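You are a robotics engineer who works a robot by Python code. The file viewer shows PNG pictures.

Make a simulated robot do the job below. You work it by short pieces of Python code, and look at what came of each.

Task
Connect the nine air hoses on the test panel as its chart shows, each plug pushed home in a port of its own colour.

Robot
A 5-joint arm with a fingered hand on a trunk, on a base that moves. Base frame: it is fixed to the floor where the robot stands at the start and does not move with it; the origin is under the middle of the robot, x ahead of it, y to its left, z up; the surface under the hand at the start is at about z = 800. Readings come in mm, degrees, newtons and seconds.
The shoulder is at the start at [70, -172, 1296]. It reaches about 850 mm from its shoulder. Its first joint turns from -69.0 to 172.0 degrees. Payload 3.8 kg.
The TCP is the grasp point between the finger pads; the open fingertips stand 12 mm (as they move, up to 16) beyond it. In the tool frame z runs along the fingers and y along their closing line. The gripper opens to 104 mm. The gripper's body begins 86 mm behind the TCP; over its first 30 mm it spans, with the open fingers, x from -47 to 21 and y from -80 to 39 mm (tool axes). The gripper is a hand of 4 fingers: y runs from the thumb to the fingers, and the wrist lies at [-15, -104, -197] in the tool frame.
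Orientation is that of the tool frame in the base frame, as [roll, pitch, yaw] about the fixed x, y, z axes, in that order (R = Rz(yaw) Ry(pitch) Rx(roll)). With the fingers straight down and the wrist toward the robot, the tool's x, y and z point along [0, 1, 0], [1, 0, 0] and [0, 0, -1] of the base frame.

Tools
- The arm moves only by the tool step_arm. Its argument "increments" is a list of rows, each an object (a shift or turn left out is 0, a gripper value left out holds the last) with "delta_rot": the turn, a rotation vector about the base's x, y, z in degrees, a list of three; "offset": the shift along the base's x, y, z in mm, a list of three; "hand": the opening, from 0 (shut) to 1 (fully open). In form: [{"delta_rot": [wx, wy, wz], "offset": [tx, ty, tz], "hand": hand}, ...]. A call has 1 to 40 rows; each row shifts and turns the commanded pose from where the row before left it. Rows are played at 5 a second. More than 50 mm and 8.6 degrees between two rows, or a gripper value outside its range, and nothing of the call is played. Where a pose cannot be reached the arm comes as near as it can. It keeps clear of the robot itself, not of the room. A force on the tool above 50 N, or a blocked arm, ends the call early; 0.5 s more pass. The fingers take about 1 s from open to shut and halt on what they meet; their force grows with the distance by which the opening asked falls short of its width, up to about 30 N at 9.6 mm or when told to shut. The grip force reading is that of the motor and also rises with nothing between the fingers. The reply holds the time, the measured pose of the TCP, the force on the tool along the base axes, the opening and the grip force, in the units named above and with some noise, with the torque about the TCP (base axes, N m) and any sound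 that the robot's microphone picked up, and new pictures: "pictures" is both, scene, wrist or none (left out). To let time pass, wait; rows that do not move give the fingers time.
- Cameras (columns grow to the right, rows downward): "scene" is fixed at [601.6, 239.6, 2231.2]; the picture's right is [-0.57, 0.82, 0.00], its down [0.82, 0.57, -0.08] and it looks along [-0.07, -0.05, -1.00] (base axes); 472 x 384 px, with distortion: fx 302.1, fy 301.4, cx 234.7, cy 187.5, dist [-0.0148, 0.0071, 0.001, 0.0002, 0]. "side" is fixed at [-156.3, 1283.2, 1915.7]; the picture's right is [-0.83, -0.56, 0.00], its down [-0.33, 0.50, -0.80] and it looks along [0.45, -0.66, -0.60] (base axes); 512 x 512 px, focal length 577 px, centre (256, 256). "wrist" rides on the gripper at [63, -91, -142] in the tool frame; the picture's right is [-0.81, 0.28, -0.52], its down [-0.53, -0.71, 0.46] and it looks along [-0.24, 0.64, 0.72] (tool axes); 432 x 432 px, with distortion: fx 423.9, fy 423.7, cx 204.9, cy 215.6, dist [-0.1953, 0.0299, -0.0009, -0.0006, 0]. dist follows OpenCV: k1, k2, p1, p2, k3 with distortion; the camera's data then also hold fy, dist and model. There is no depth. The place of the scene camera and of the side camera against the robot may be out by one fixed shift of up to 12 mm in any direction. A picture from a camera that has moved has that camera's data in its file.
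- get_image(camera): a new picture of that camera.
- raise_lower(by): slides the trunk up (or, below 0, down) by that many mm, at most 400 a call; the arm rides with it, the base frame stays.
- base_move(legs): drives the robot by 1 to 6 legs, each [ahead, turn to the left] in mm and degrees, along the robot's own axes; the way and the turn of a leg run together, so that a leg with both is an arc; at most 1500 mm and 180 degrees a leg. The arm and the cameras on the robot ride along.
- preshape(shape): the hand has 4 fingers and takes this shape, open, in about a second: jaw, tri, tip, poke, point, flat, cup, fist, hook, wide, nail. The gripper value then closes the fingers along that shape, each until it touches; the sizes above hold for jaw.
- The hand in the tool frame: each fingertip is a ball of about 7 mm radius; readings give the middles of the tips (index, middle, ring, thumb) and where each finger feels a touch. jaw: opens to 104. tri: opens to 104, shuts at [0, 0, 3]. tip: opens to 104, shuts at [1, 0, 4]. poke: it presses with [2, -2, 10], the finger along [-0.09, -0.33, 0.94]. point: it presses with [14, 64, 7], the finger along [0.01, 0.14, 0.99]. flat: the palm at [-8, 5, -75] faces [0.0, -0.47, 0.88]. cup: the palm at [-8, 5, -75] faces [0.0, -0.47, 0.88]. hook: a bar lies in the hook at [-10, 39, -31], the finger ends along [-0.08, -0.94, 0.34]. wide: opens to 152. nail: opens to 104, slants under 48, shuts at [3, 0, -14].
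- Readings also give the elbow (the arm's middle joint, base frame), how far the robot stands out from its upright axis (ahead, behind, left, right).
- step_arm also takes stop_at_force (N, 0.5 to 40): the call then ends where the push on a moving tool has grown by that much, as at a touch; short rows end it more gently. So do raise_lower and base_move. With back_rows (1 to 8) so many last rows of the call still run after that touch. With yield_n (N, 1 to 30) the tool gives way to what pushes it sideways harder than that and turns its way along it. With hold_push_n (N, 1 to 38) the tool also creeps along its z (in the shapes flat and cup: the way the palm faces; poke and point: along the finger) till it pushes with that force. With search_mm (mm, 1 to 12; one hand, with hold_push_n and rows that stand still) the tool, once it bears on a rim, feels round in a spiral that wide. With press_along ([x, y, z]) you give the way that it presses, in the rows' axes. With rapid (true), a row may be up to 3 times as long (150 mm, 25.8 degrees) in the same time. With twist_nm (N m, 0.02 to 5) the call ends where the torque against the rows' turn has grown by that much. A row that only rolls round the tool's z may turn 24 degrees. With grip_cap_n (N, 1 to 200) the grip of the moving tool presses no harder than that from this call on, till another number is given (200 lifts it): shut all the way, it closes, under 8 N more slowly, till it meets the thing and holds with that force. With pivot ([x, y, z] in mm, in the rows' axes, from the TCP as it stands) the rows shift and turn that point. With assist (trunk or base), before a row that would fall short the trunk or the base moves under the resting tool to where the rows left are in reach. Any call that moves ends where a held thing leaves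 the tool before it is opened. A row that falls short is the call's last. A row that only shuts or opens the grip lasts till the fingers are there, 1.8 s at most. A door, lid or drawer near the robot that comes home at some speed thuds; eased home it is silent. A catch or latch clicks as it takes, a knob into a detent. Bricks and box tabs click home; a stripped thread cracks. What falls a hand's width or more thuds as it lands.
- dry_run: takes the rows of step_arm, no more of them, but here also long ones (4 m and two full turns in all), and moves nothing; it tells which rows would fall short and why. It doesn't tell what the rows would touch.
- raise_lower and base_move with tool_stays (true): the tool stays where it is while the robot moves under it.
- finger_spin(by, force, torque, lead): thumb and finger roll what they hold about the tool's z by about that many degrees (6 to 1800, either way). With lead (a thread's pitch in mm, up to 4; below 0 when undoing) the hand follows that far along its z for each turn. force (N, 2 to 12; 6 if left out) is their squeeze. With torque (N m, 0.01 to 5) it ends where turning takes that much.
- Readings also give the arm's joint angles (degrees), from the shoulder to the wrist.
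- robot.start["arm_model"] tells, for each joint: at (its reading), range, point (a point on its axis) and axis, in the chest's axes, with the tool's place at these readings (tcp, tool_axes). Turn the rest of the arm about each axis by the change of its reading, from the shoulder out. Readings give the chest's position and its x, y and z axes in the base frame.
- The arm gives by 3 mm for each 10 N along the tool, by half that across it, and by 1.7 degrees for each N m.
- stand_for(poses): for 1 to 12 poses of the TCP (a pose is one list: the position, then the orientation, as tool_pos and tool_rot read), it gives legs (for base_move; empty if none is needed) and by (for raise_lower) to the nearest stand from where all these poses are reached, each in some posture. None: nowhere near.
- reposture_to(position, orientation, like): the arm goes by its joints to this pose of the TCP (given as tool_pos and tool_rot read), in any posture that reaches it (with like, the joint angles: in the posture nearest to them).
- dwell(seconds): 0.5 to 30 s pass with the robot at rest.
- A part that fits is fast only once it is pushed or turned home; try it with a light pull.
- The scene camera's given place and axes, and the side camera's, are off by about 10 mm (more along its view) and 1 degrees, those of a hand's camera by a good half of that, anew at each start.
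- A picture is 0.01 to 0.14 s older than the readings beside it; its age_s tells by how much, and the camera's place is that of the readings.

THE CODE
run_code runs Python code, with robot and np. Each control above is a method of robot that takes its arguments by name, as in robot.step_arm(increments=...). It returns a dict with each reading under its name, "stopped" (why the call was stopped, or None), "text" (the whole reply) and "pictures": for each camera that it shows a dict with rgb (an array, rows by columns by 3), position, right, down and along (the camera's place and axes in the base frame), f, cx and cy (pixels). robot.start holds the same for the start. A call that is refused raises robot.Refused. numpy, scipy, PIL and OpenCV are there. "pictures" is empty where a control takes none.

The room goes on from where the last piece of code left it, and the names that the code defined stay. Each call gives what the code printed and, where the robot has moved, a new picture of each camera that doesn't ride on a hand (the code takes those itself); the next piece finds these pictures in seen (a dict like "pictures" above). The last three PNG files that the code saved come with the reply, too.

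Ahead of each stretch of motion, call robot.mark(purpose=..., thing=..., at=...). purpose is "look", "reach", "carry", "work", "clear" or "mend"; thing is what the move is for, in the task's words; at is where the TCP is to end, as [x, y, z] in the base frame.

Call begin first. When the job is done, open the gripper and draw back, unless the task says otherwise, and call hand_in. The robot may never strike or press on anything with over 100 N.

Request:
begin()

```text
The code runs in /workdir/runs/start0.
time_s: 0.0
tool_pos: [404.9, -152.3, 982.1]
tool_rot: [-180.0, -0.7, 90.5]
ft_force: [0.5, 0.6, 0.2]
ft_torque: [0.01, 0.01, 0.01]
gripper_width: 103.7
grasp_force: 0.0
shape: jaw
fingertips: [[5.8, 58.2, 4.2], [-10.8, 59.0, 3.1], [-27.5, 59.5, -0.4], [-0.6, -58.4, 1.9]]
joint angles: [3.3, -0.9, 0.0, 142.9, 0.0, -109.2, -0.5]
elbow: [118.7, -163.3, 958.8]
trunk travel left (down, up): [-749.0, 191.0]
robot x, y, heading: [-0.3, -1.1, 0.1]
stands out: [482.0, 272.0, 309.0, 309.0]
chest position: [-1.7, -1.9, 1296.4]
chest axes: [[1.0, 0.0, 0.0], [0.0, 1.0, 0.0001], [0.0, -0.0001, 1.0]]
at 0 s; pictures: scene, side
```

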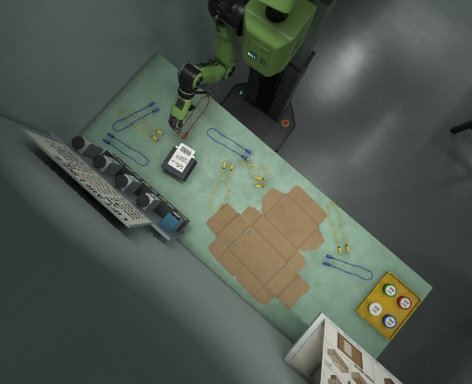

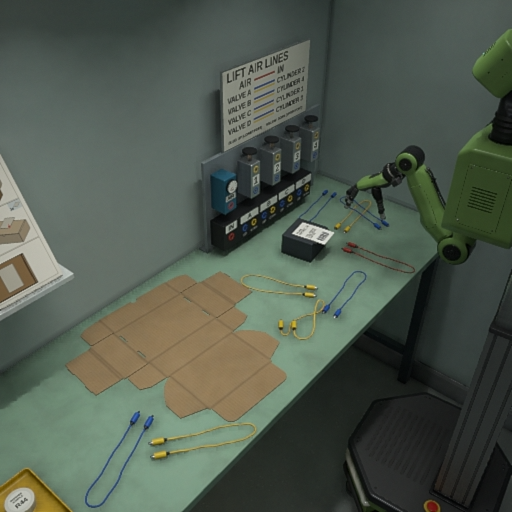

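```python
import cv2, json, os
from PIL import Image
print(os.getcwd())
print({k:v for k,v in robot.start.items() if k not in ('pictures','text')})
def save(img,name,scale=1,crop=None):
    a=img
    if crop is not None:
        x0,y0,x1,y1=crop; a=a[y0:y1,x0:x1]
    a=cv2.resize(np.ascontiguousarray(a),None,fx=scale,fy=scale,interpolation=cv2.INTER_CUBIC)
    Image.fromarray(a).save(name)
P=robot.start['pictures']
for k,v in P.items(): print(k,{a:b for a,b in v.items() if a!='rgb'})
w=robot.get_image(camera='wrist')
print(w.keys()); print(w['text'])
print({a:b for a,b in w['pictures']['wrist'].items() if a!='rgb'})
save(w['pictures']['wrist']['rgb'],'w.png',2)
save(P['side']['rgb'],'side.png',5,(190,30,390,270))
save(P['scene']['rgb'],'scene.png',4,(20,60,290,260))
```

```text
/workdir/runs/start0
{'stopped': None, 'time_s': 0.0, 'tool_pos': [404.9, -152.3, 982.1], 'tool_rot': [-180.0, -0.7, 90.5], 'ft_force': [0.5, 0.6, 0.2], 'ft_torque': [0.01, 0.01, 0.01], 'gripper_width': 103.7, 'grasp_force': 0.0, 'shape': 'jaw', 'fingertips': [[5.8, 58.2, 4.2], [-10.8, 59.0, 3.1], [-27.5, 59.5, -0.4], [-0.6, -58.4, 1.9]], 'joint angles': [3.3, -0.9, 0.0, 142.9, 0.0, -109.2, -0.5], 'elbow': [118.7, -163.3, 958.8], 'trunk travel left (down, up)': [-749.0, 191.0], 'robot x, y, heading': [-0.3, -1.1, 0.1], 'stands out': [482.0, 272.0, 309.0, 309.0], 'chest position': [-1.7, -1.9, 1296.4], 'chest axes': [[1.0, 0.0, 0.0], [0.0, 1.0, 0.0001], [0.0, -0.0001, 1.0]], 'arm_model': {'at': [3.26, -0.94, 0.0, 142.94, 0.0, -109.2, -0.48], 'range': [[-66.0, 170.0], [-23.0, 147.0], [0.0, 0.0], [2.0, 144.0], [0.0, 0.0], [-115.0, 115.0], [-172.0, 172.0]], 'point': [[70.0, -100.3, 0.1], [70.0, -169.4, 0.1], [75.8, -167.8, -101.6], [118.9, -163.9, -337.2], [194.0, -164.8, -278.3], [301.2, -167.3, -118.1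], [334.3, -166.5, -162.0]], 'axis': [[0.0, -1.0, 0.0001], [-0.9984, 0.0, -0.0569], [0.0, 0.0, 0.0], [0.0009, -0.9999, -0.0162], [0.0, 0.0, 0.0], [0.0009, -0.9999, -0.0162], [0.6019, 0.0135, -0.7985]], 'slides': [False, False, False, False, False, False, False], 'tcp': [405.6, -149.3, -315.2], 'tool_axes': [[-0.0077, 0.9999, 0.0111], [1.0, 0.0077, 0.0002], [0.0001, 0.0111, -0.9999]]}}
scene {'position': array([ 601.6,  239.6, 2231.2]), 'right': array([-0.5697,  0.8218,  0.    ]), 'down': array([ 0.819 ,  0.5678, -0.0828]), 'along': array([-0.068 , -0.0472, -0.9966]), 'f': 302.1, 'cx': 234.7, 'cy': 187.5, 'fy': 301.4, 'dist': array([-0.0148,  0.0071,  0.001 ,  0.0002,  0.    ]), 'model': 'radial', 'age_s': 0.03}
wrist {'position': array([ 315. ,  -90.7, 1121.2]), 'right': array([ 0.2814, -0.8137,  0.5086]), 'down': array([-0.7102, -0.533 , -0.4598]), 'along': array([ 0.6452, -0.2318, -0.7279]), 'f': 423.9, 'cx': 204.9, 'cy': 215.6, 'fy': 423.7, 'dist': array([-0.1953,  0.0299, -0.0009, -0.0006,  0.    ]), 'model': 'radial', 'age_s': 0.019}
side {'position': array([-156.3, 1283.2, 1915.7]), 'right': array([-0.8302, -0.5574,  0.    ]), 'down': array([-0.3347,  0.4985, -0.7997]), 'along': array([ 0.4457, -0.6639, -0.6004]), 'f': 577.4, 'cx': 256.0, 'cy': 256.0, 'age_s': 0.048}
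dict_keys(['stopped', 'text', 'taken', 'pictures'])
taken
{'position': array([ 315. ,  -90.7, 1121.2]), 'right': array([ 0.2814, -0.8137,  0.5086]), 'down': array([-0.7102, -0.533 , -0.4598]), 'along': array([ 0.6452, -0.2318, -0.7279]), 'f': 423.9, 'cx': 204.9, 'cy': 215.6, 'fy': 423.7, 'dist': array([-0.1953,  0.0299, -0.0009, -0.0006,  0.    ]), 'model': 'radial', 'age_s': 0.019}
at 0 s; pictures: w.png, side.png, scene.png
```

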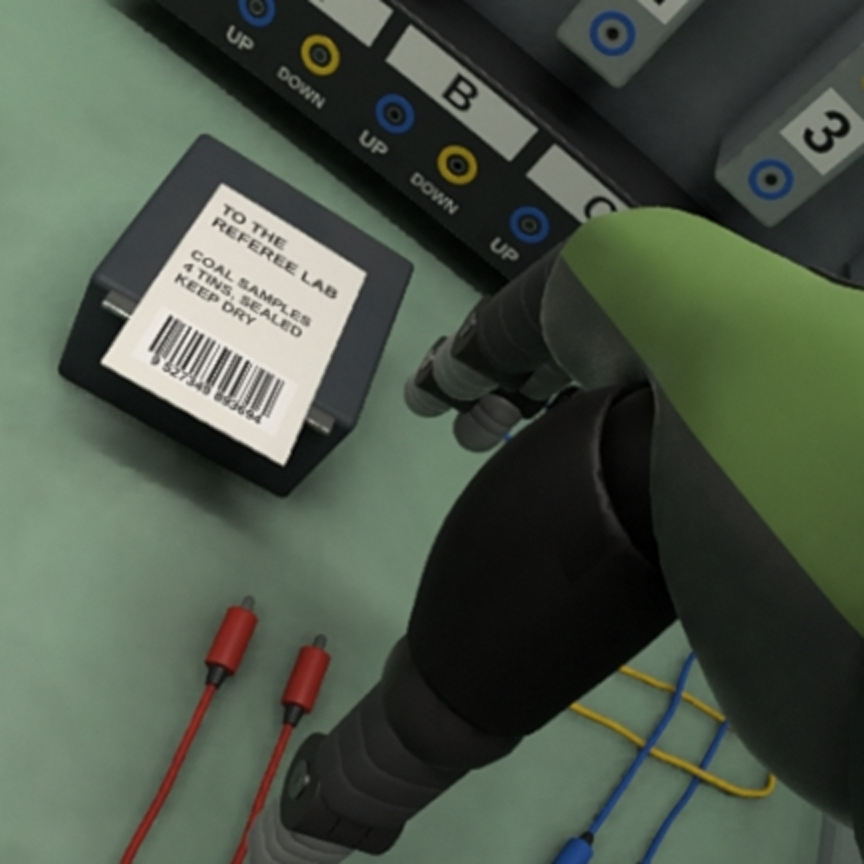

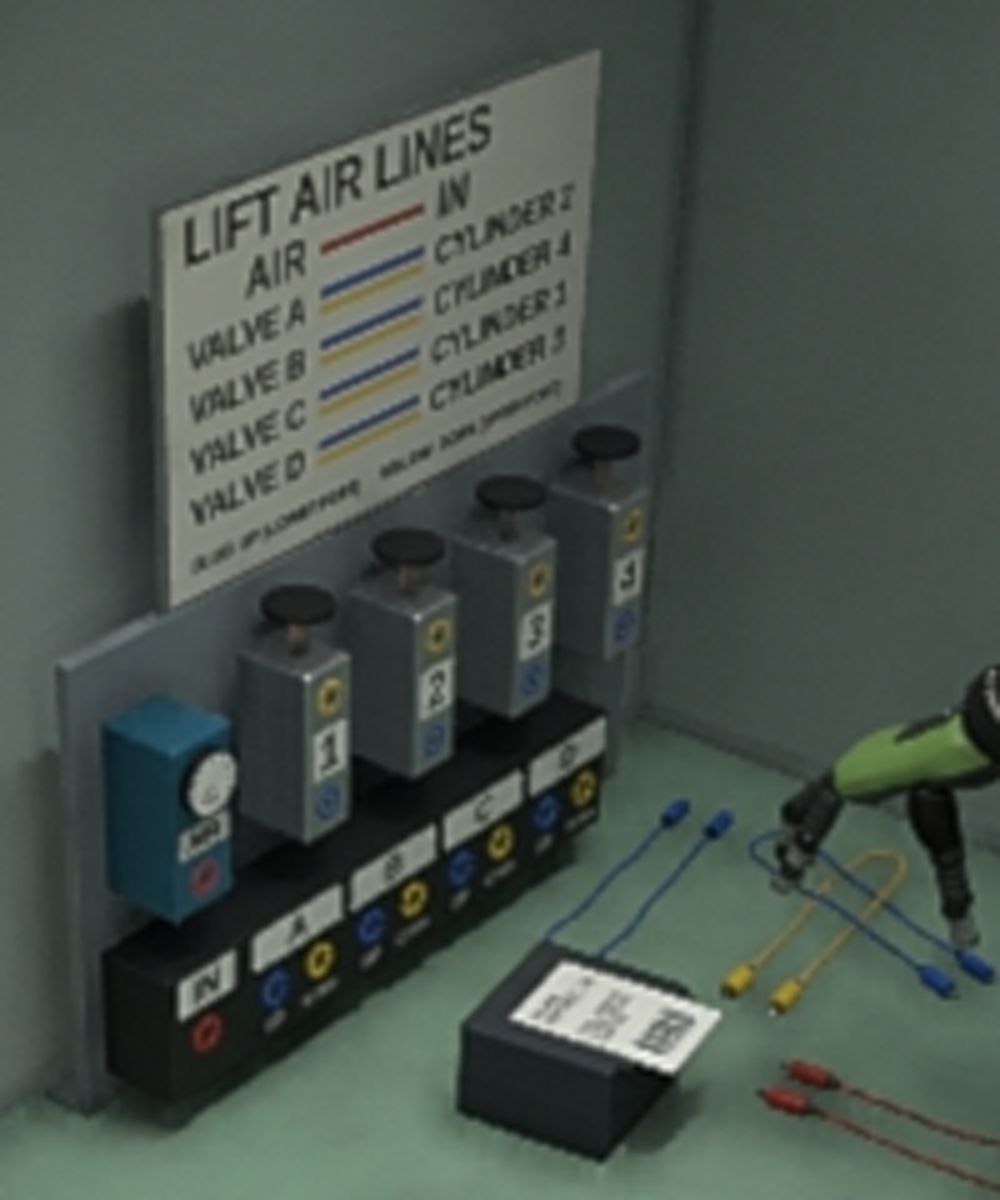

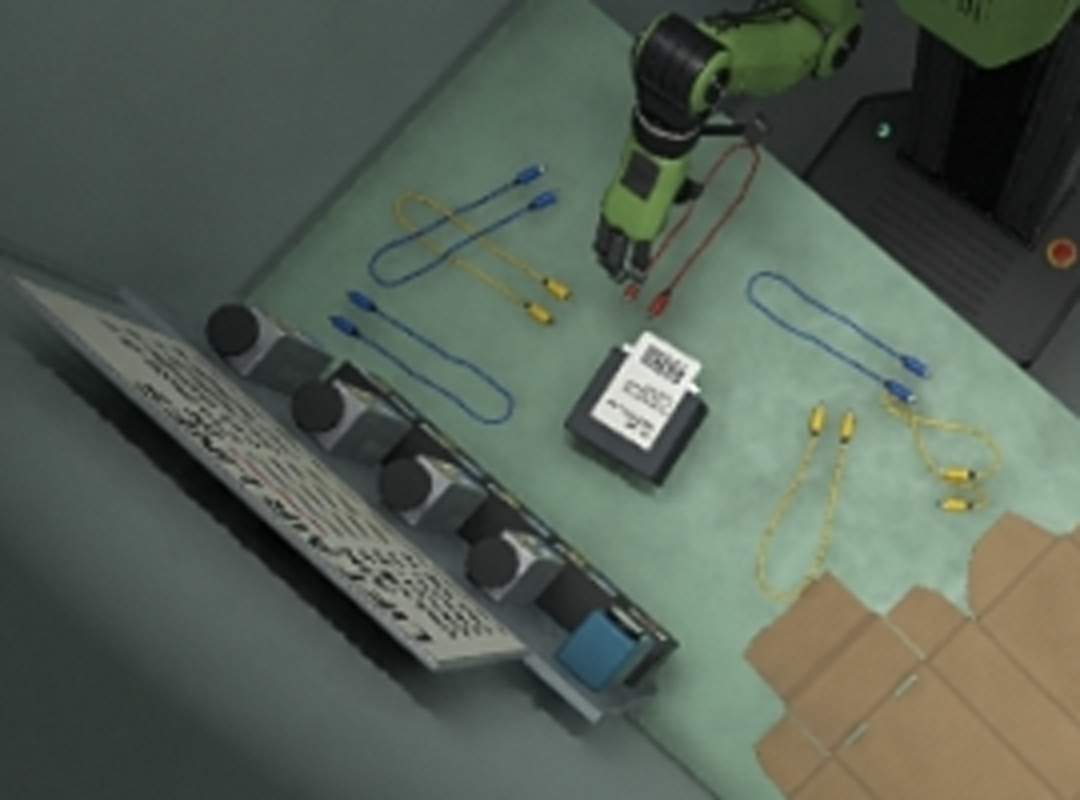

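```python
from scipy.spatial.transform import Rotation as Rot
def getavg(cam,n=6):
    acc=None
    for i in range(n):
        p=robot.get_image(camera=cam)['pictures'][cam]
        acc=p['rgb'].astype(float) if acc is None else acc+p['rgb']
    p=dict(p); p['rgb']=np.clip(acc/n+0.5,0,255).astype(np.uint8); return p
def camK(c):
    K=np.array([[c['f'],0,c['cx']],[0,c.get('fy',c['f']),c['cy']],[0,0,1.]]); d=np.array(c.get('dist',np.zeros(5)),float); return K,d
def camR(c):
    M=np.stack([c['right'],c['down'],c['along']],1); u,s,vt=np.linalg.svd(M); return u@vt
def ray(c,uv):
    K,d=camK(c); p=cv2.undistortPointsIter(np.array(uv,float).reshape(-1,1,2),K,d,None,None,(3,50,1e-9)).reshape(-1,2)
    v=np.c_[p,np.ones(len(p))]@camR(c).T; v/=np.linalg.norm(v,axis=1,keepdims=True); return v if np.ndim(uv)>1 else v[0]
def proj(c,X):
    X0=np.array(X,float); X=X0.reshape(-1,3); K,d=camK(c); Xc=(X-c['position'])@camR(c)
    p,_=cv2.projectPoints(Xc,np.zeros(3),np.zeros(3),K,d); p=p.reshape(-1,2); return p if X0.ndim>1 else p[0]
def onplane(c,uv,val,ax=2):
    v=ray(c,uv); t=(val-c['position'][ax])/v[...,ax]; return c['position']+v*np.asarray(t)[...,None]
def tri(obs):
    A=np.zeros((3,3));b=np.zeros(3)
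    for c,uv in obs:
        v=ray(c,uv);M=np.eye(3)-np.outer(v,v);A+=M;b+=M@c['position']
    X=np.linalg.solve(A,b); return X,[np.round(proj(c,X)-uv,1) for c,uv in obs]
S0=getavg('scene',10); D0=getavg('side',10); W0=getavg('wrist',6)
def ortho(c,x0,x1,y0,y1,z,s=1.0,grid=50):
    # top view: up = +x, left = +y
    xs=np.arange(x1,x0,-1/s); ys=np.arange(y1,y0,-1/s)
    X,Y=np.meshgrid(xs,ys,indexing='ij'); p=proj(c,np.c_[X.ravel(),Y.ravel(),np.full(X.size,z)]).reshape(X.shape+(2,)).astype(np.float32)
    im=cv2.remap(c['rgb'],p[...,0],p[...,1],cv2.INTER_CUBIC)
    if grid:
        for x in range(int(np.ceil(x0/grid))*grid,int(x1),grid):
            r=int((x1-x)*s); cv2.line(im,(0,r),(8,r),(255,255,255),1); cv2.putText(im,str(x),(10,r+4),0,0.4,(255,255,255),1)
            for y in range(int(np.ceil(y0/grid))*grid,int(y1),grid): cv2.circle(im,(int((y1-y)*s),r),1,(255,255,255),-1)
        for y in range(int(np.ceil(y0/grid))*grid,int(y1),grid):
            r=int((y1-y)*s); cv2.putText(im,str(y),(r-12,12),0,0.35,(255,255,255),1)
    return im
def front(c,y0,y1,z0,z1,x,s=1.0,grid=50):
    zs=np.arange(z1,z0,-1/s); ys=np.arange(y1,y0,-1/s)
    Z,Y=np.meshgrid(zs,ys,indexing='ij'); p=proj(c,np.c_[np.full(Z.size,x),Y.ravel(),Z.ravel()]).reshape(Z.shape+(2,)).astype(np.float32)
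    im=cv2.remap(c['rgb'],p[...,0],p[...,1],cv2.INTER_CUBIC)
    if grid:
        for z in range(int(np.ceil(z0/grid))*grid,int(z1),grid):
            r=int((z1-z)*s); cv2.putText(im,str(z),(0,r+4),0,0.4,(255,255,0),1)
            for y in range(int(np.ceil(y0/grid))*grid,int(y1),grid): cv2.circle(im,(int((y1-y)*s),r),1,(255,255,255),-1)
        for y in range(int(np.ceil(y0/grid))*grid,int(y1),grid):
            r=int((y1-y)*s); cv2.putText(im,str(y),(r-12,12),0,0.35,(255,255,0),1)
    return im
save(ortho(S0,100,900,-650,1000,805,0.9),'o1.png')
save(ortho(D0,100,900,-650,1000,805,0.9),'o2.png')
save(front(D0,-480,200,780,1450,760,1.6),'f.png')
```

```text
at 0 s; pictures: o1.png, o2.png, f.png
```

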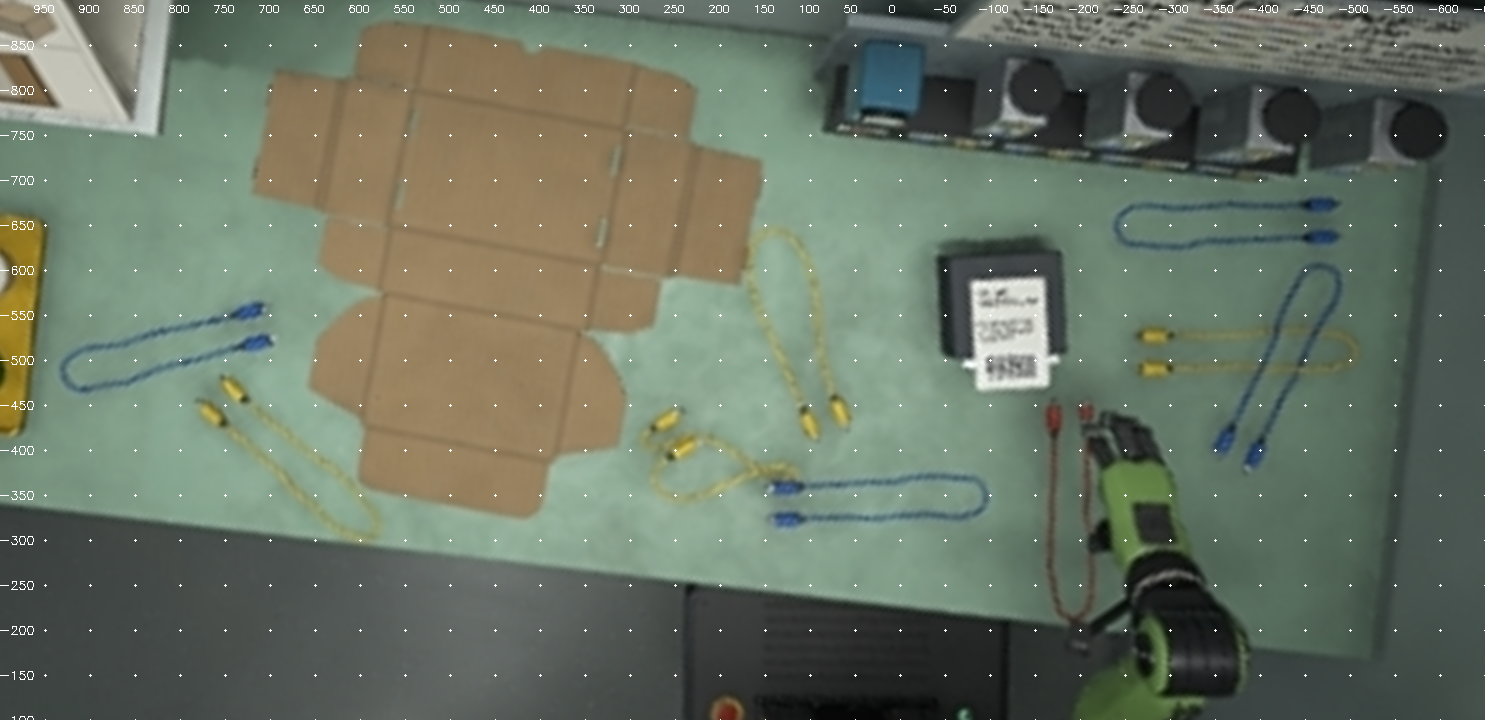

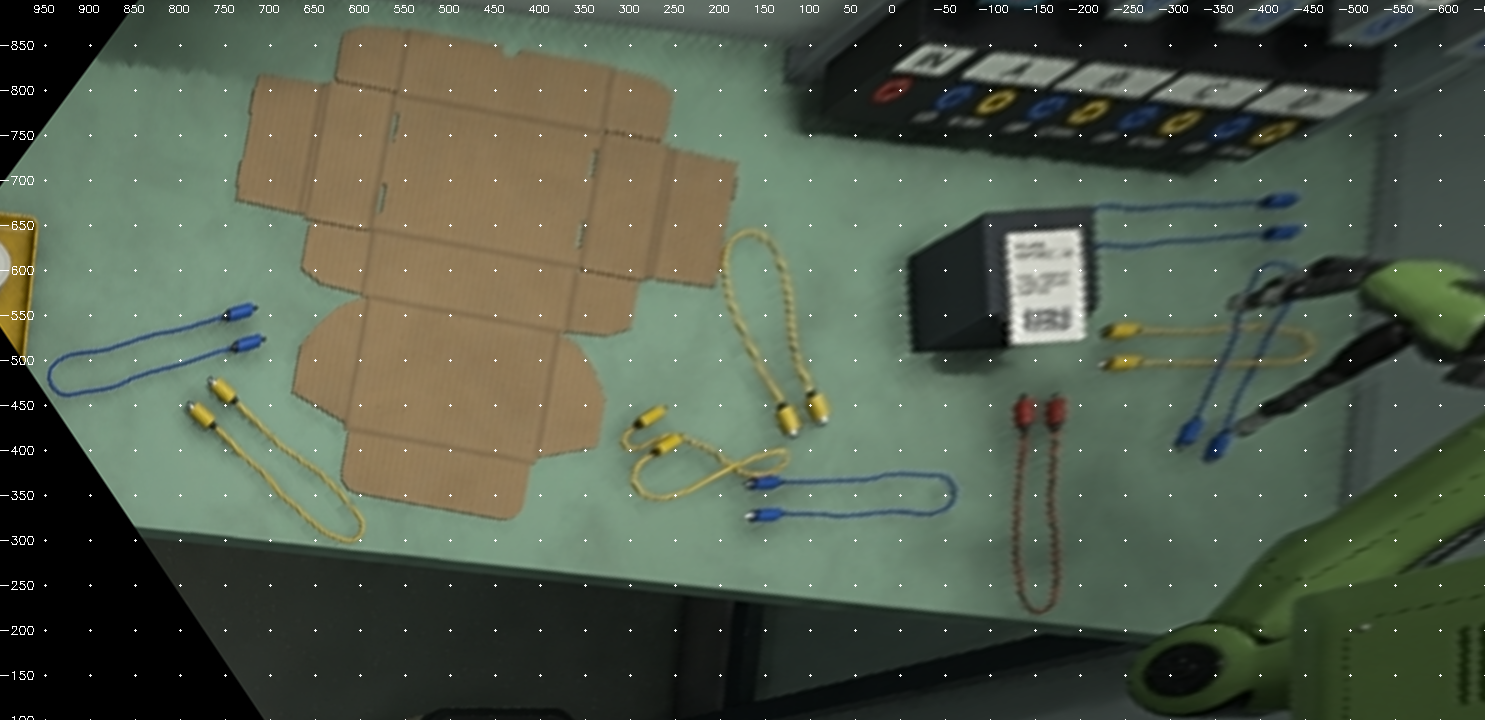

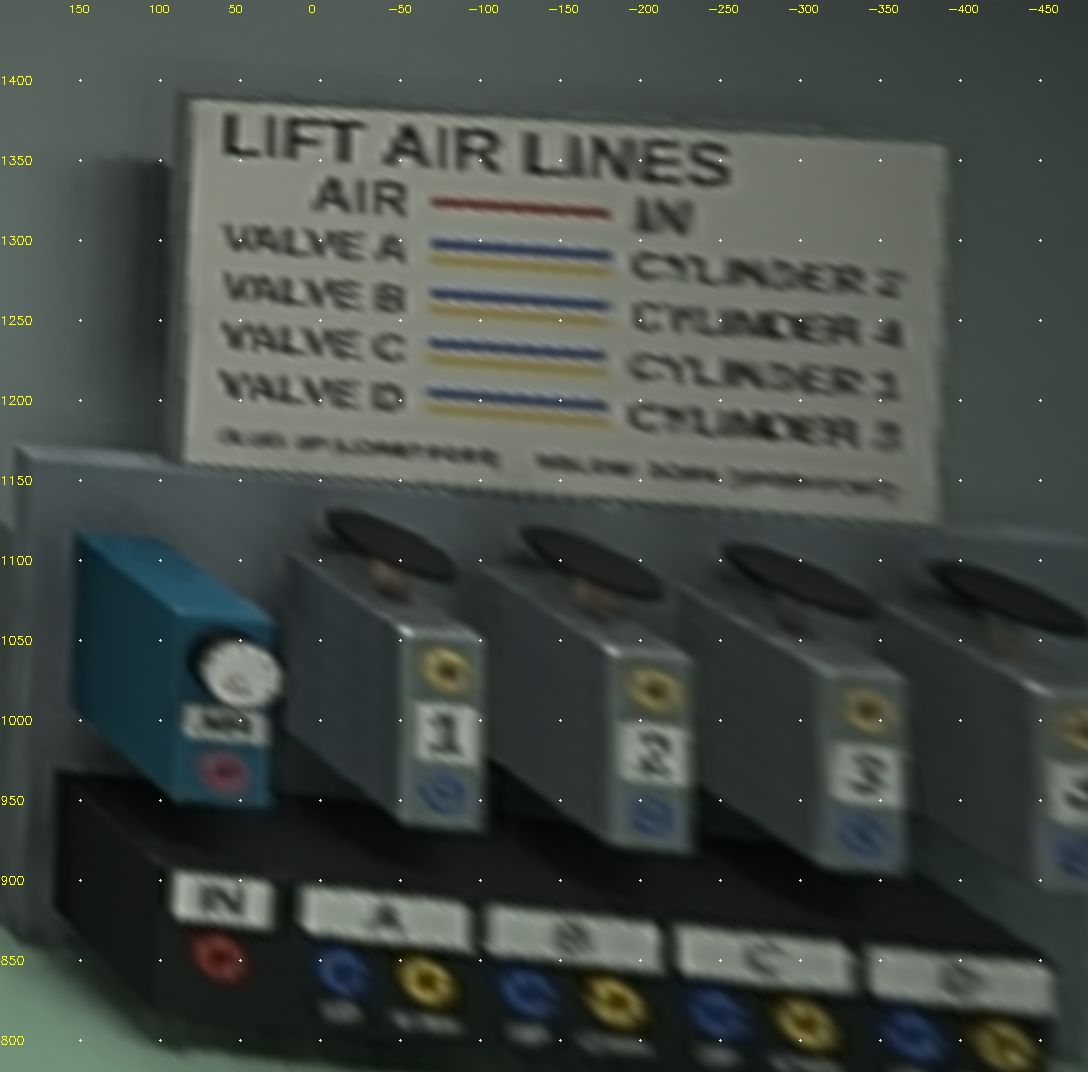

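```python
AM=robot.start['arm_model']
IDX=[0,1,3,5,6]
Q0=np.array(AM['at'])[IDX]; PT=np.array(AM['point'])[IDX]; AX=np.array(AM['axis'])[IDX]; AX/=np.linalg.norm(AX,axis=1,keepdims=True)
QR=np.array(AM['range'])[IDX]
TCP0=np.array(AM['tcp']); TA=np.array(AM['tool_axes']).T
u_,s_,vt_=np.linalg.svd(TA); TA=u_@vt_
def rodr(a,th):
    K=np.array([[0,-a[2],a[1]],[a[2],0,-a[0]],[-a[1],a[0],0]]); return np.eye(3)+np.sin(th)*K+(1-np.cos(th))*K@K
def fk_chest(q,full=False):
    R=np.eye(3);p=np.zeros(3);pts=[];axs=[]
    for i in range(5):
        pts.append(R@PT[i]+p);axs.append(R@AX[i])
        Ri=rodr(AX[i],np.radians(q[i]-Q0[i])); p=p+R@(PT[i]-Ri@PT[i]); R=R@Ri
    if full: return R@TCP0+p,R@TA,np.array(pts),np.array(axs)
    return R@TCP0+p,R@TA
def rpy2R(r): return Rot.from_euler('xyz',r,degrees=True).as_matrix()
def R2rpy(R): return Rot.from_matrix(R).as_euler('xyz',degrees=True)
p,R=fk_chest(Q0); print(p+robot.start['chest position'],R2rpy(R))
print('roll axis in tool',TA.T@AX[4],'wrist in tool',TA.T@(PT[3]-TCP0), TA.T@(PT[4]-TCP0))
print('links',np.linalg.norm(PT[2]-PT[1]),np.linalg.norm(PT[3]-PT[2]))
for rows in ([{'offset':[0,0,-100]}],[{'offset':[100,0,0]}],[{'offset':[0,-100,0]}],[{'offset':[0,100,0]}],[{'delta_rot':[0,0,5]}],[{'delta_rot':[0,0,20]}],[{'delta_rot':[0,0,90]}]):
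    r=robot.dry_run(increments=rows); print(rows,r)
```

```text
[ 403.9 -151.2  981.2] [179.98895661  -0.63597971  90.44125444]
roll axis in tool [5.41154623e-07 6.01811697e-01 7.98638017e-01] wrist in tool [ -15.00664144 -104.49750066 -197.29886738] [ -14.94888802  -71.40078393 -153.38914173]
links 340.87057661229727 285.0432598747074
[{'offset': [0, 0, -100]}] {'stopped': None, 'text': 'every row is in reach\nfingertips at the last pose, as now bent (base frame): [[463.0, -145.0, 878.0], [464.0, -162.0, 877.0], [465.0, -179.0, 881.0], [346.0, -152.0, 879.0]]', 'every row is in reach': '', 'fingertips at the last pose, as now bent (base frame)': [[463.0, -145.0, 878.0], [464.0, -162.0, 877.0], [465.0, -179.0, 881.0], [346.0, -152.0, 879.0]], 'pictures': {}}
[{'offset': [100, 0, 0]}] {'stopped': None, 'text': 'every row is in reach\nfingertips at the last pose, as now bent (base frame): [[563.0, -145.0, 978.0], [564.0, -162.0, 977.0], [565.0, -179.0, 981.0], [446.0, -152.0, 979.0]]', 'every row is in reach': '', 'fingertips at the last pose, as now bent (base frame)': [[563.0, -145.0, 978.0], [564.0, -162.0, 977.0], [565.0, -179.0, 981.0], [446.0, -152.0, 979.0]], 'pictures': {}}
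[{'offset': [0, -100, 0]}] {'stopped': None, 'text': 'would fall short: row 1 (row 1: joint 3 at its end (1 is at the shoulder); short by 99.0 mm and 0.0 degrees; no clear posture reaches the last pose from here; it does with the tool turned by [15.0, 0.0, 0.0] degrees about the base axes; with assist the robot looks for a place from which the rows are in reach)\nfingertips at the last pose, as now bent (base frame): [[463.0, -245.0, 978.0], [464.0, -262.0, 977.0], [465.0, -279.0, 981.0], [346.0, -252.0, 979.0]]', 'would fall short': 'row 1 (row 1: joint 3 at its end (1 is at the shoulder); short by 99.0 mm and 0.0 degrees; no clear posture reaches the last pose from here; it does with the tool turned by [15.0, 0.0, 0.0] degrees about the base axes; with assist the robot looks for a place from which the rows are in reach)', 'fingertips at the last pose, as now bent (base frame)': [[463.0, -245.0, 978.0], [464.0, -262.0, 977.0], [465.0, -279.0, 981.0], [346.0, -252.0, 979.0]], 'pictures': {}}
[{'offset': [0, 100, 0]}] {'stopped': None, 'text': 'would fall short: row 1 (row 1: joint 3 at its end (1 is at the shoulder); short by 98.0 mm and 0.0 degrees; no clear posture reaches the last pose from here; with assist the robot looks for a place from which the rows are in reach)\nfingertips at the last pose, as now bent (base frame): [[463.0, -45.0, 978.0], [464.0, -62.0, 977.0], [465.0, -79.0, 981.0], [346.0, -52.0, 979.0]]', 'would fall short': 'row 1 (row 1: joint 3 at its end (1 is at the shoulder); short by 98.0 mm and 0.0 degrees; no clear posture reaches the last pose from here; with assist the robot looks for a place from which the rows are in reach)', 'fingertips at the last pose, as now bent (base frame)': [[463.0, -45.0, 978.0], [464.0, -62.0, 977.0], [465.0, -79.0,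 981.0], [346.0, -52.0, 979.0]], 'pictures': {}}
[{'delta_rot': [0, 0, 5]}] {'stopped': None, 'text': 'would fall short: row 1 (row 1: joint 3 at its end (1 is at the shoulder); short by 1.0 mm and 4.0 degrees; no clear posture reaches the last pose from here; with assist the robot looks for a place from which the rows are in reach)\nfingertips at the last pose, as now bent (base frame): [[463.0, -140.0, 978.0], [465.0, -157.0, 977.0], [467.0, -174.0, 981.0], [347.0, -157.0, 979.0]]', 'would fall short': 'row 1 (row 1: joint 3 at its end (1 is at the shoulder); short by 1.0 mm and 4.0 degrees; no clear posture reaches the last pose from here; with assist the robot looks for a place from which the rows are in reach)', 'fingertips at the last pose, as now bent (base frame)': [[463.0, -140.0, 978.0], [465.0, -157.0, 977.0], [467.0, -174.0, 981.0], [347.0, -157.0, 979.0]], 'pictures': {}}
[{'delta_rot': [0, 0, 20]}] {'stopped': None, 'text': 'would fall short: row 1 (row 1: joint 3 at its end (1 is at the shoulder); short by 1.0 mm and 19.0 degrees; no clear posture reaches the last pose from here; with assist the robot looks for a place from which the rows are in reach)\nfingertips at the last pose, as now bent (base frame): [[458.0, -126.0, 978.0], [465.0, -141.0, 977.0], [470.0, -157.0, 981.0], [350.0, -172.0, 979.0]]', 'would fall short': 'row 1 (row 1: joint 3 at its end (1 is at the shoulder); short by 1.0 mm and 19.0 degrees; no clear posture reaches the last pose from here; with assist the robot looks for a place from which the rows are in reach)', 'fingertips at the last pose, as now bent (base frame)': [[458.0, -126.0, 978.0], [465.0, -141.0, 977.0], [470.0, -157.0, 981.0], [350.0, -172.0, 979.0]], 'pictures': {}}
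[{'delta_rot': [0, 0, 90]}] {'stopped': None, 'text': 'would fall short: row 1 (row 1: joint 3 at its end (1 is at the shoulder); short by 1.0 mm and 89.0 degrees; no clear posture reaches the last pose from here; it does with the base 100.0 mm ahead and 0.0 to the left and the trunk moved by -150.0; with assist the robot looks for a place from which the rows are in reach)\nfingertips at the last pose, as now bent (base frame): [[399.0, -94.0, 978.0], [416.0, -93.0, 977.0], [433.0, -92.0, 981.0], [406.0, -211.0, 979.0]]', 'would fall short': 'row 1 (row 1: joint 3 at its end (1 is at the shoulder); short by 1.0 mm and 89.0 degrees; no clear posture reaches the last pose from here; it does with the base 100.0 mm ahead and 0.0 to the left and the trunk moved by -150.0; with assist the robot looks for a place from which the rows are in reach)', 'fingertips at the last pose, as now bent (base frame)': [[399.0, -94.0, 978.0], [416.0, -93.0, 977.0], [433.0, -92.0, 981.0], [406.0, -211.0, 979.0]], 'pictures': {}}
at 0 s; pictures: scene, side
```

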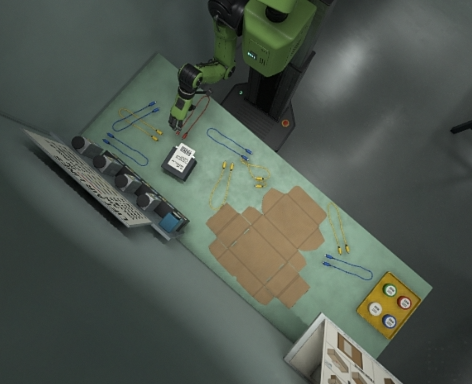

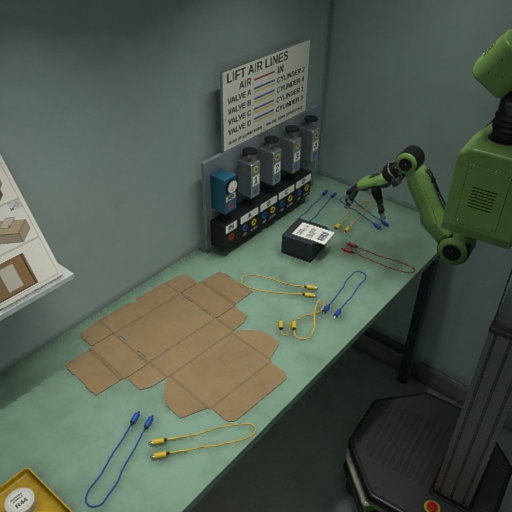

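```python
def zoom(c,crop,s,name=None,step=10,marks=None,gain=1.0):
    x0,y0,x1,y1=[int(v) for v in crop]
    M=np.array([[s,0,-x0*s],[0,s,-y0*s]],float)
    src=c['rgb'] if gain==1 else np.clip(c['rgb']*gain,0,255).astype(np.uint8)
    im=cv2.warpAffine(src,M,(int((x1-x0)*s),int((y1-y0)*s)),flags=cv2.INTER_CUBIC)
    if step:
        for x in range((x0//step+1)*step,x1,step):
            cv2.line(im,(int((x-x0)*s),0),(int((x-x0)*s),6),(255,255,255),1); cv2.putText(im,str(x),(int((x-x0)*s)-10,17),0,0.35,(255,255,255),1)
        for y in range((y0//step+1)*step,y1,step):
            cv2.line(im,(0,int((y-y0)*s)),(6,int((y-y0)*s)),(255,255,255),1); cv2.putText(im,str(y),(8,int((y-y0)*s)+4),0,0.35,(255,255,255),1)
    if marks is not None:
        for m in marks:
            cv2.drawMarker(im,(int(round((m[0]-x0)*s)),int(round((m[1]-y0)*s))),(255,0,255),cv2.MARKER_CROSS,9,1)
    if name: Image.fromarray(im).save(name)
    return im
zoom(W0,(80,280,190,390),9,'a.png')
zoom(W0,(100,0,410,140),4,'b.png',20)
zoom(D0,(195,110,345,265),7,'c.png',gain=1.5)
```

```text
at 0 s; pictures: a.png, b.png, c.png
```

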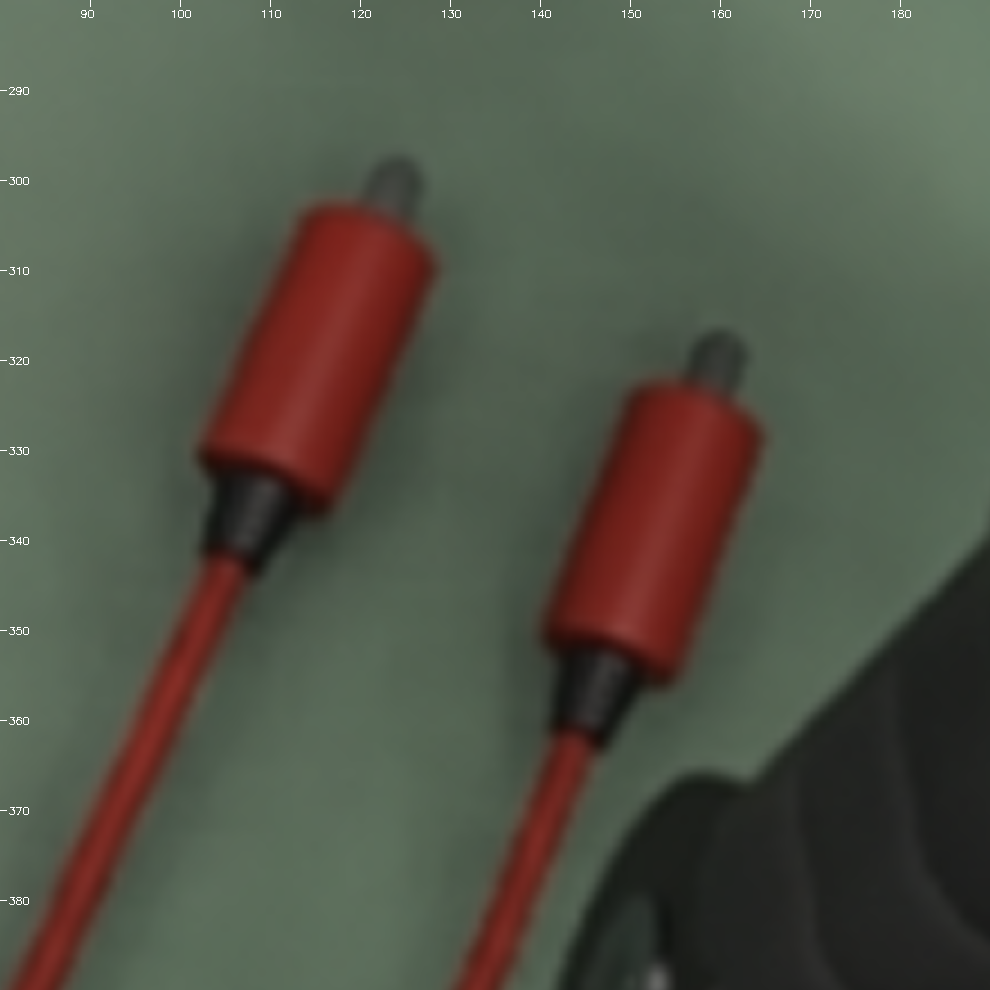

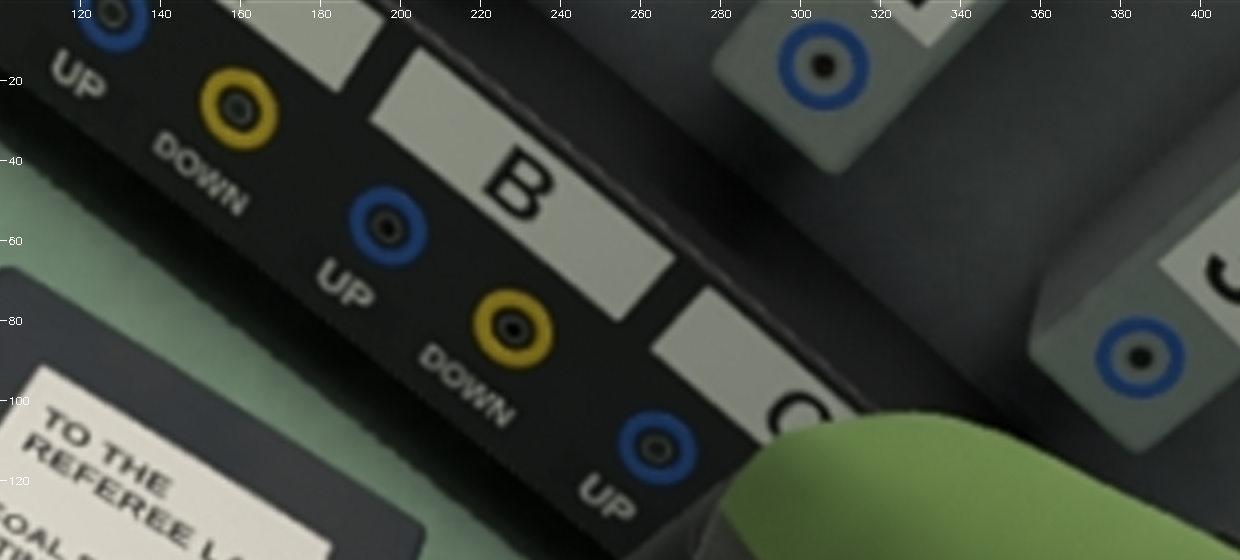

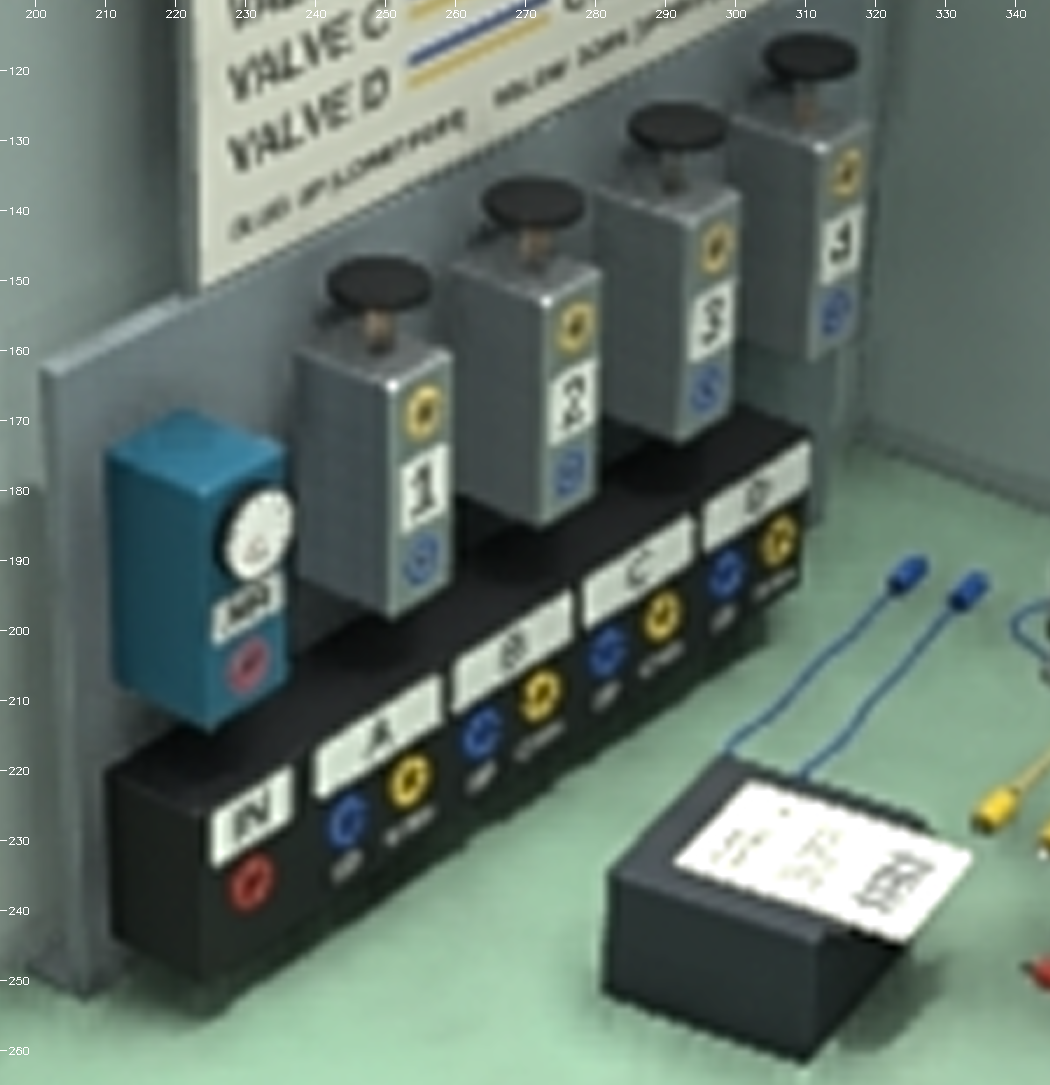

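```python
from scipy.optimize import least_squares
from scipy import ndimage as ndi
def colscore(rgb,col):
    a=rgb.astype(float); r,g,b=a[...,0],a[...,1],a[...,2]
    if col=='r': return r-np.maximum(g,b)
    if col=='b': return b-np.maximum(r,g)
    if col=='y': return np.minimum(r,g)-b-0.6*np.maximum(g-r,0)*2
def blob(c,uv,col,rad):
    s=colscore(c['rgb'],col); uv=np.array(uv,float)
    Y,X=np.mgrid[:s.shape[0],:s.shape[1]]
    sb=ndi.gaussian_filter(s,rad/2.5); m=(X-uv[0])**2+(Y-uv[1])**2<(rad*1.3)**2
    k=np.argmax(np.where(m,sb,-1e9)); uv=np.array([X.ravel()[k],Y.ravel()[k]],float)
    for it in range(5):
        m=(X-uv[0])**2+(Y-uv[1])**2<rad**2; mx=s[m].max(); w=np.clip(s-0.45*mx,0,None)*m
        uv=np.array([(w*X).sum(),(w*Y).sum()])/w.sum()
    return uv
# rough plug places as seen in the scene / side top views
PL={'r_a':('r',(437,-170),(443,-137)),'r_b':('r',(440,-207),(443,-173)),
'b1_a':('b',(673,-467),(677,-424)),'b1_b':('b',(637,-469),(641,-425)),
'b2_a':('b',(413,-361),(420,-322)),'b2_b':('b',(396,-394),(405,-353)),
'y1_a':('y',(527,-282),(533,-247)),'y1_b':('y',(490,-282),(498,-246)),
'y2_a':('y',(431,101),(435,124)),'y2_b':('y',(443,67),(447,90)),
'y3_a':('y',(433,262),(439,275)),'y3_b':('y',(403,242),(408,258)),
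'b3_a':('b',(358,128),(364,150)),'b3_b':('b',(323,127),(328,149)),
'b4_a':('b',(555,722),(553,733)),'b4_b':('b',(519,714),(519,724)),
'y4_a':('y',(468,742),(466,754)),'y4_b':('y',(442,766),(440,777))}
PLO={}
for k,(col,a,b) in PL.items():
    PLO[k]=(blob(S0,proj(S0,[*a,805]),col,3.6),blob(D0,proj(D0,[*b,805]),col,5.5))
PORT_D={'IN':(230.8,236.0),'Ab':(244.6,227.2),'Ay':(253.3,221.5),'Bb':(263.8,214.8),'By':(272.0,209.4),'Cb':(281.6,203.1),'Cy':(289.3,197.9),'Db':(298.7,191.7),'Dy':(306.0,187.0),'AIR':(230.2,204.9),'1b':(255.1,189.7),'1y':(255.3,168.8),'2b':(276.2,177.3),'2y':(277.1,156.6),'3b':(295.7,165.5),'3y':(297.1,145.2),'4b':(314.3,154.4),'4y':(315.9,134.6)}
PORT_W={'Ab':(128.0,3.0),'Ay':(159.7,27.2),'Bb':(197.0,56.5),'By':(228.3,82.0),'Cb':(264.2,111.8),'2b':(305.8,16.3),'3b':(385.2,89.3)}
PL_W={'r_a':(115.2,319.5),'r_b':(152.3,338.5)}
def adj(c,x):
    c=dict(c); R=Rot.from_rotvec(np.radians(x[3:6])).as_matrix(); c['position']=c['position']+x[:3]
    for k in('right','down','along'): c[k]=R@c[k]
    return c
def portpos(pp):
    yaw,u,v0,z0,dv1,dvp,dvy,uc,vc,pc,zb,zy,va,za=pp
    U=np.array([np.cos(np.radians(yaw)),np.sin(np.radians(yaw)),0]);V=np.array([-U[1],U[0],0]);Z=np.array([0,0,1.])
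    d={'IN':u*U+v0*V+z0*Z,'AIR':uc*U+va*V+za*Z}
    for i,n in enumerate('ABCD'):
        d[n+'b']=u*U+(v0-dv1-i*dvp)*V+z0*Z; d[n+'y']=d[n+'b']-dvy*V
        d[str(i+1)+'b']=uc*U+(vc-i*pc)*V+zb*Z; d[str(i+1)+'y']=uc*U+(vc-i*pc)*V+zy*Z
    return d
keys=list(PL)
def res(x):
    s=adj(S0,x[:6]);d=adj(D0,x[6:12]);w=adj(W0,x[12:18]);zt=x[18];pp=portpos(x[19:33]);r=[]
    r+=list(x[:3]/12)+list(x[3:6]/0.8)+list(x[6:9]/12)+list(x[9:12]/0.8)+list(x[12:15]/4)+list(x[15:18]/0.5)+[(zt-807)/8,(x[26]-x[20])/3]
    for i,k in enumerate(keys):
        X=np.r_[x[33+2*i:35+2*i],zt]
        r+=list((proj(s,X)-PLO[k][0])/(0.4 if k!='r_b' else 3))+list((proj(d,X)-PLO[k][1])/0.5)
        if k in PL_W: r+=list((proj(w,X)-PL_W[k])/1.0)
    for k,v in PORT_D.items(): r+=list((proj(d,pp[k])-v)/0.3)
    for k,v in PORT_W.items(): r+=list((proj(w,pp[k])-v)/0.4)
    return np.array(r)
x0=np.r_[np.zeros(18),807,-6.3,745,150,850,70,100,45,745,20,120,965,1045,150,965,np.array([PL[k][1] for k in keys]).ravel()]
sol=least_squares(res,x0); x=sol.x; np.set_printoptions(precision=2,suppress=True,linewidth=160)
print(sol.cost,x[:6],x[6:12],x[12:18],x[18],x[19:33],sep='\n')
PORT=portpos(x[19:33]); print(PORT)
PLUG0={k:np.r_[x[33+2*i:35+2*i],x[18]] for i,k in enumerate(keys)}; print(PLUG0)
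SADJ=x[:6].copy();DADJ=x[6:12].copy()
save(ortho(adj(S0,SADJ),100,900,-650,1000,x[18],0.9),'o1.png')
save(ortho(adj(D0,DADJ),100,900,-650,1000,x[18],0.9),'o2.png')
save(ortho(adj(D0,DADJ),-400,600,-650,1000,100,0.7),'o3.png')
```

```text
189.30010550680473
[ -5.64  -7.84 -18.82   0.59  -0.77   0.94]
[11.74  8.49 12.32 -0.45  0.83  0.21]
[-0.68 -0.07  3.53 -0.04 -0.21  0.17]
795.756028765069
[  -5.61  747.07  145.25  864.93   67.51   99.43   45.58  748.05   25.52  110.06  981.04 1058.    145.11  981.31]
{'IN': array([757.69,  71.5 , 864.93]), 'AIR': array([758.66,  71.26, 981.31]), 'Ab': array([751.09,   4.31, 864.93]), 'Ay': array([746.63, -41.05, 864.93]), '1b': array([746.96, -47.75, 981.04]), '1y': array([ 746.96,  -47.75, 1058.  ]), 'Bb': array([741.36, -94.64, 864.93]), 'By': array([ 736.91, -140.  ,  864.93]), '2b': array([ 736.2 , -157.28,  981.04]), '2y': array([ 736.2 , -157.28, 1058.  ]), 'Cb': array([ 731.64, -193.59,  864.93]), 'Cy': array([ 727.18, -238.95,  864.93]), '3b': array([ 725.44, -266.82,  981.04]), '3y': array([ 725.44, -266.82, 1058.  ]), 'Db': array([ 721.92, -292.54,  864.93]), 'Dy': array([ 717.46, -337.9 ,  864.93]), '4b': array([ 714.68, -376.35,  981.04]), '4y': array([ 714.68, -376.35, 1058.  ])}
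{'r_a': array([ 456.12, -158.05,  795.76]), 'r_b': array([ 458.4 , -189.98,  795.76]), 'b1_a': array([ 696.06, -452.44,  795.76]), 'b1_b': array([ 660.27, -455.44,  795.76]), 'b2_a': array([ 434.74, -352.12,  795.76]), 'b2_b': array([ 431.42, -373.94,  795.76]), 'y1_a': array([ 548.46, -273.71,  795.76]), 'y1_b': array([ 512.23, -274.44,  795.76]), 'y2_a': array([446.84, 104.5 , 795.76]), 'y2_b': array([455.63,  84.89, 795.76]), 'y3_a': array([447.76, 260.96, 795.76]), 'y3_b': array([418.16, 241.51, 795.76]), 'b3_a': array([374.27, 128.61, 795.76]), 'b3_b': array([338.89, 126.12, 795.76]), 'b4_a': array([560.94, 727.2 , 795.76]), 'b4_b': array([526.17, 718.25, 795.76]), 'y4_a': array([473.02, 744.65, 795.76]), 'y4_b': array([445.59, 768.52, 795.76])}
at 0 s; pictures: o1.png, o2.png, o3.png
```

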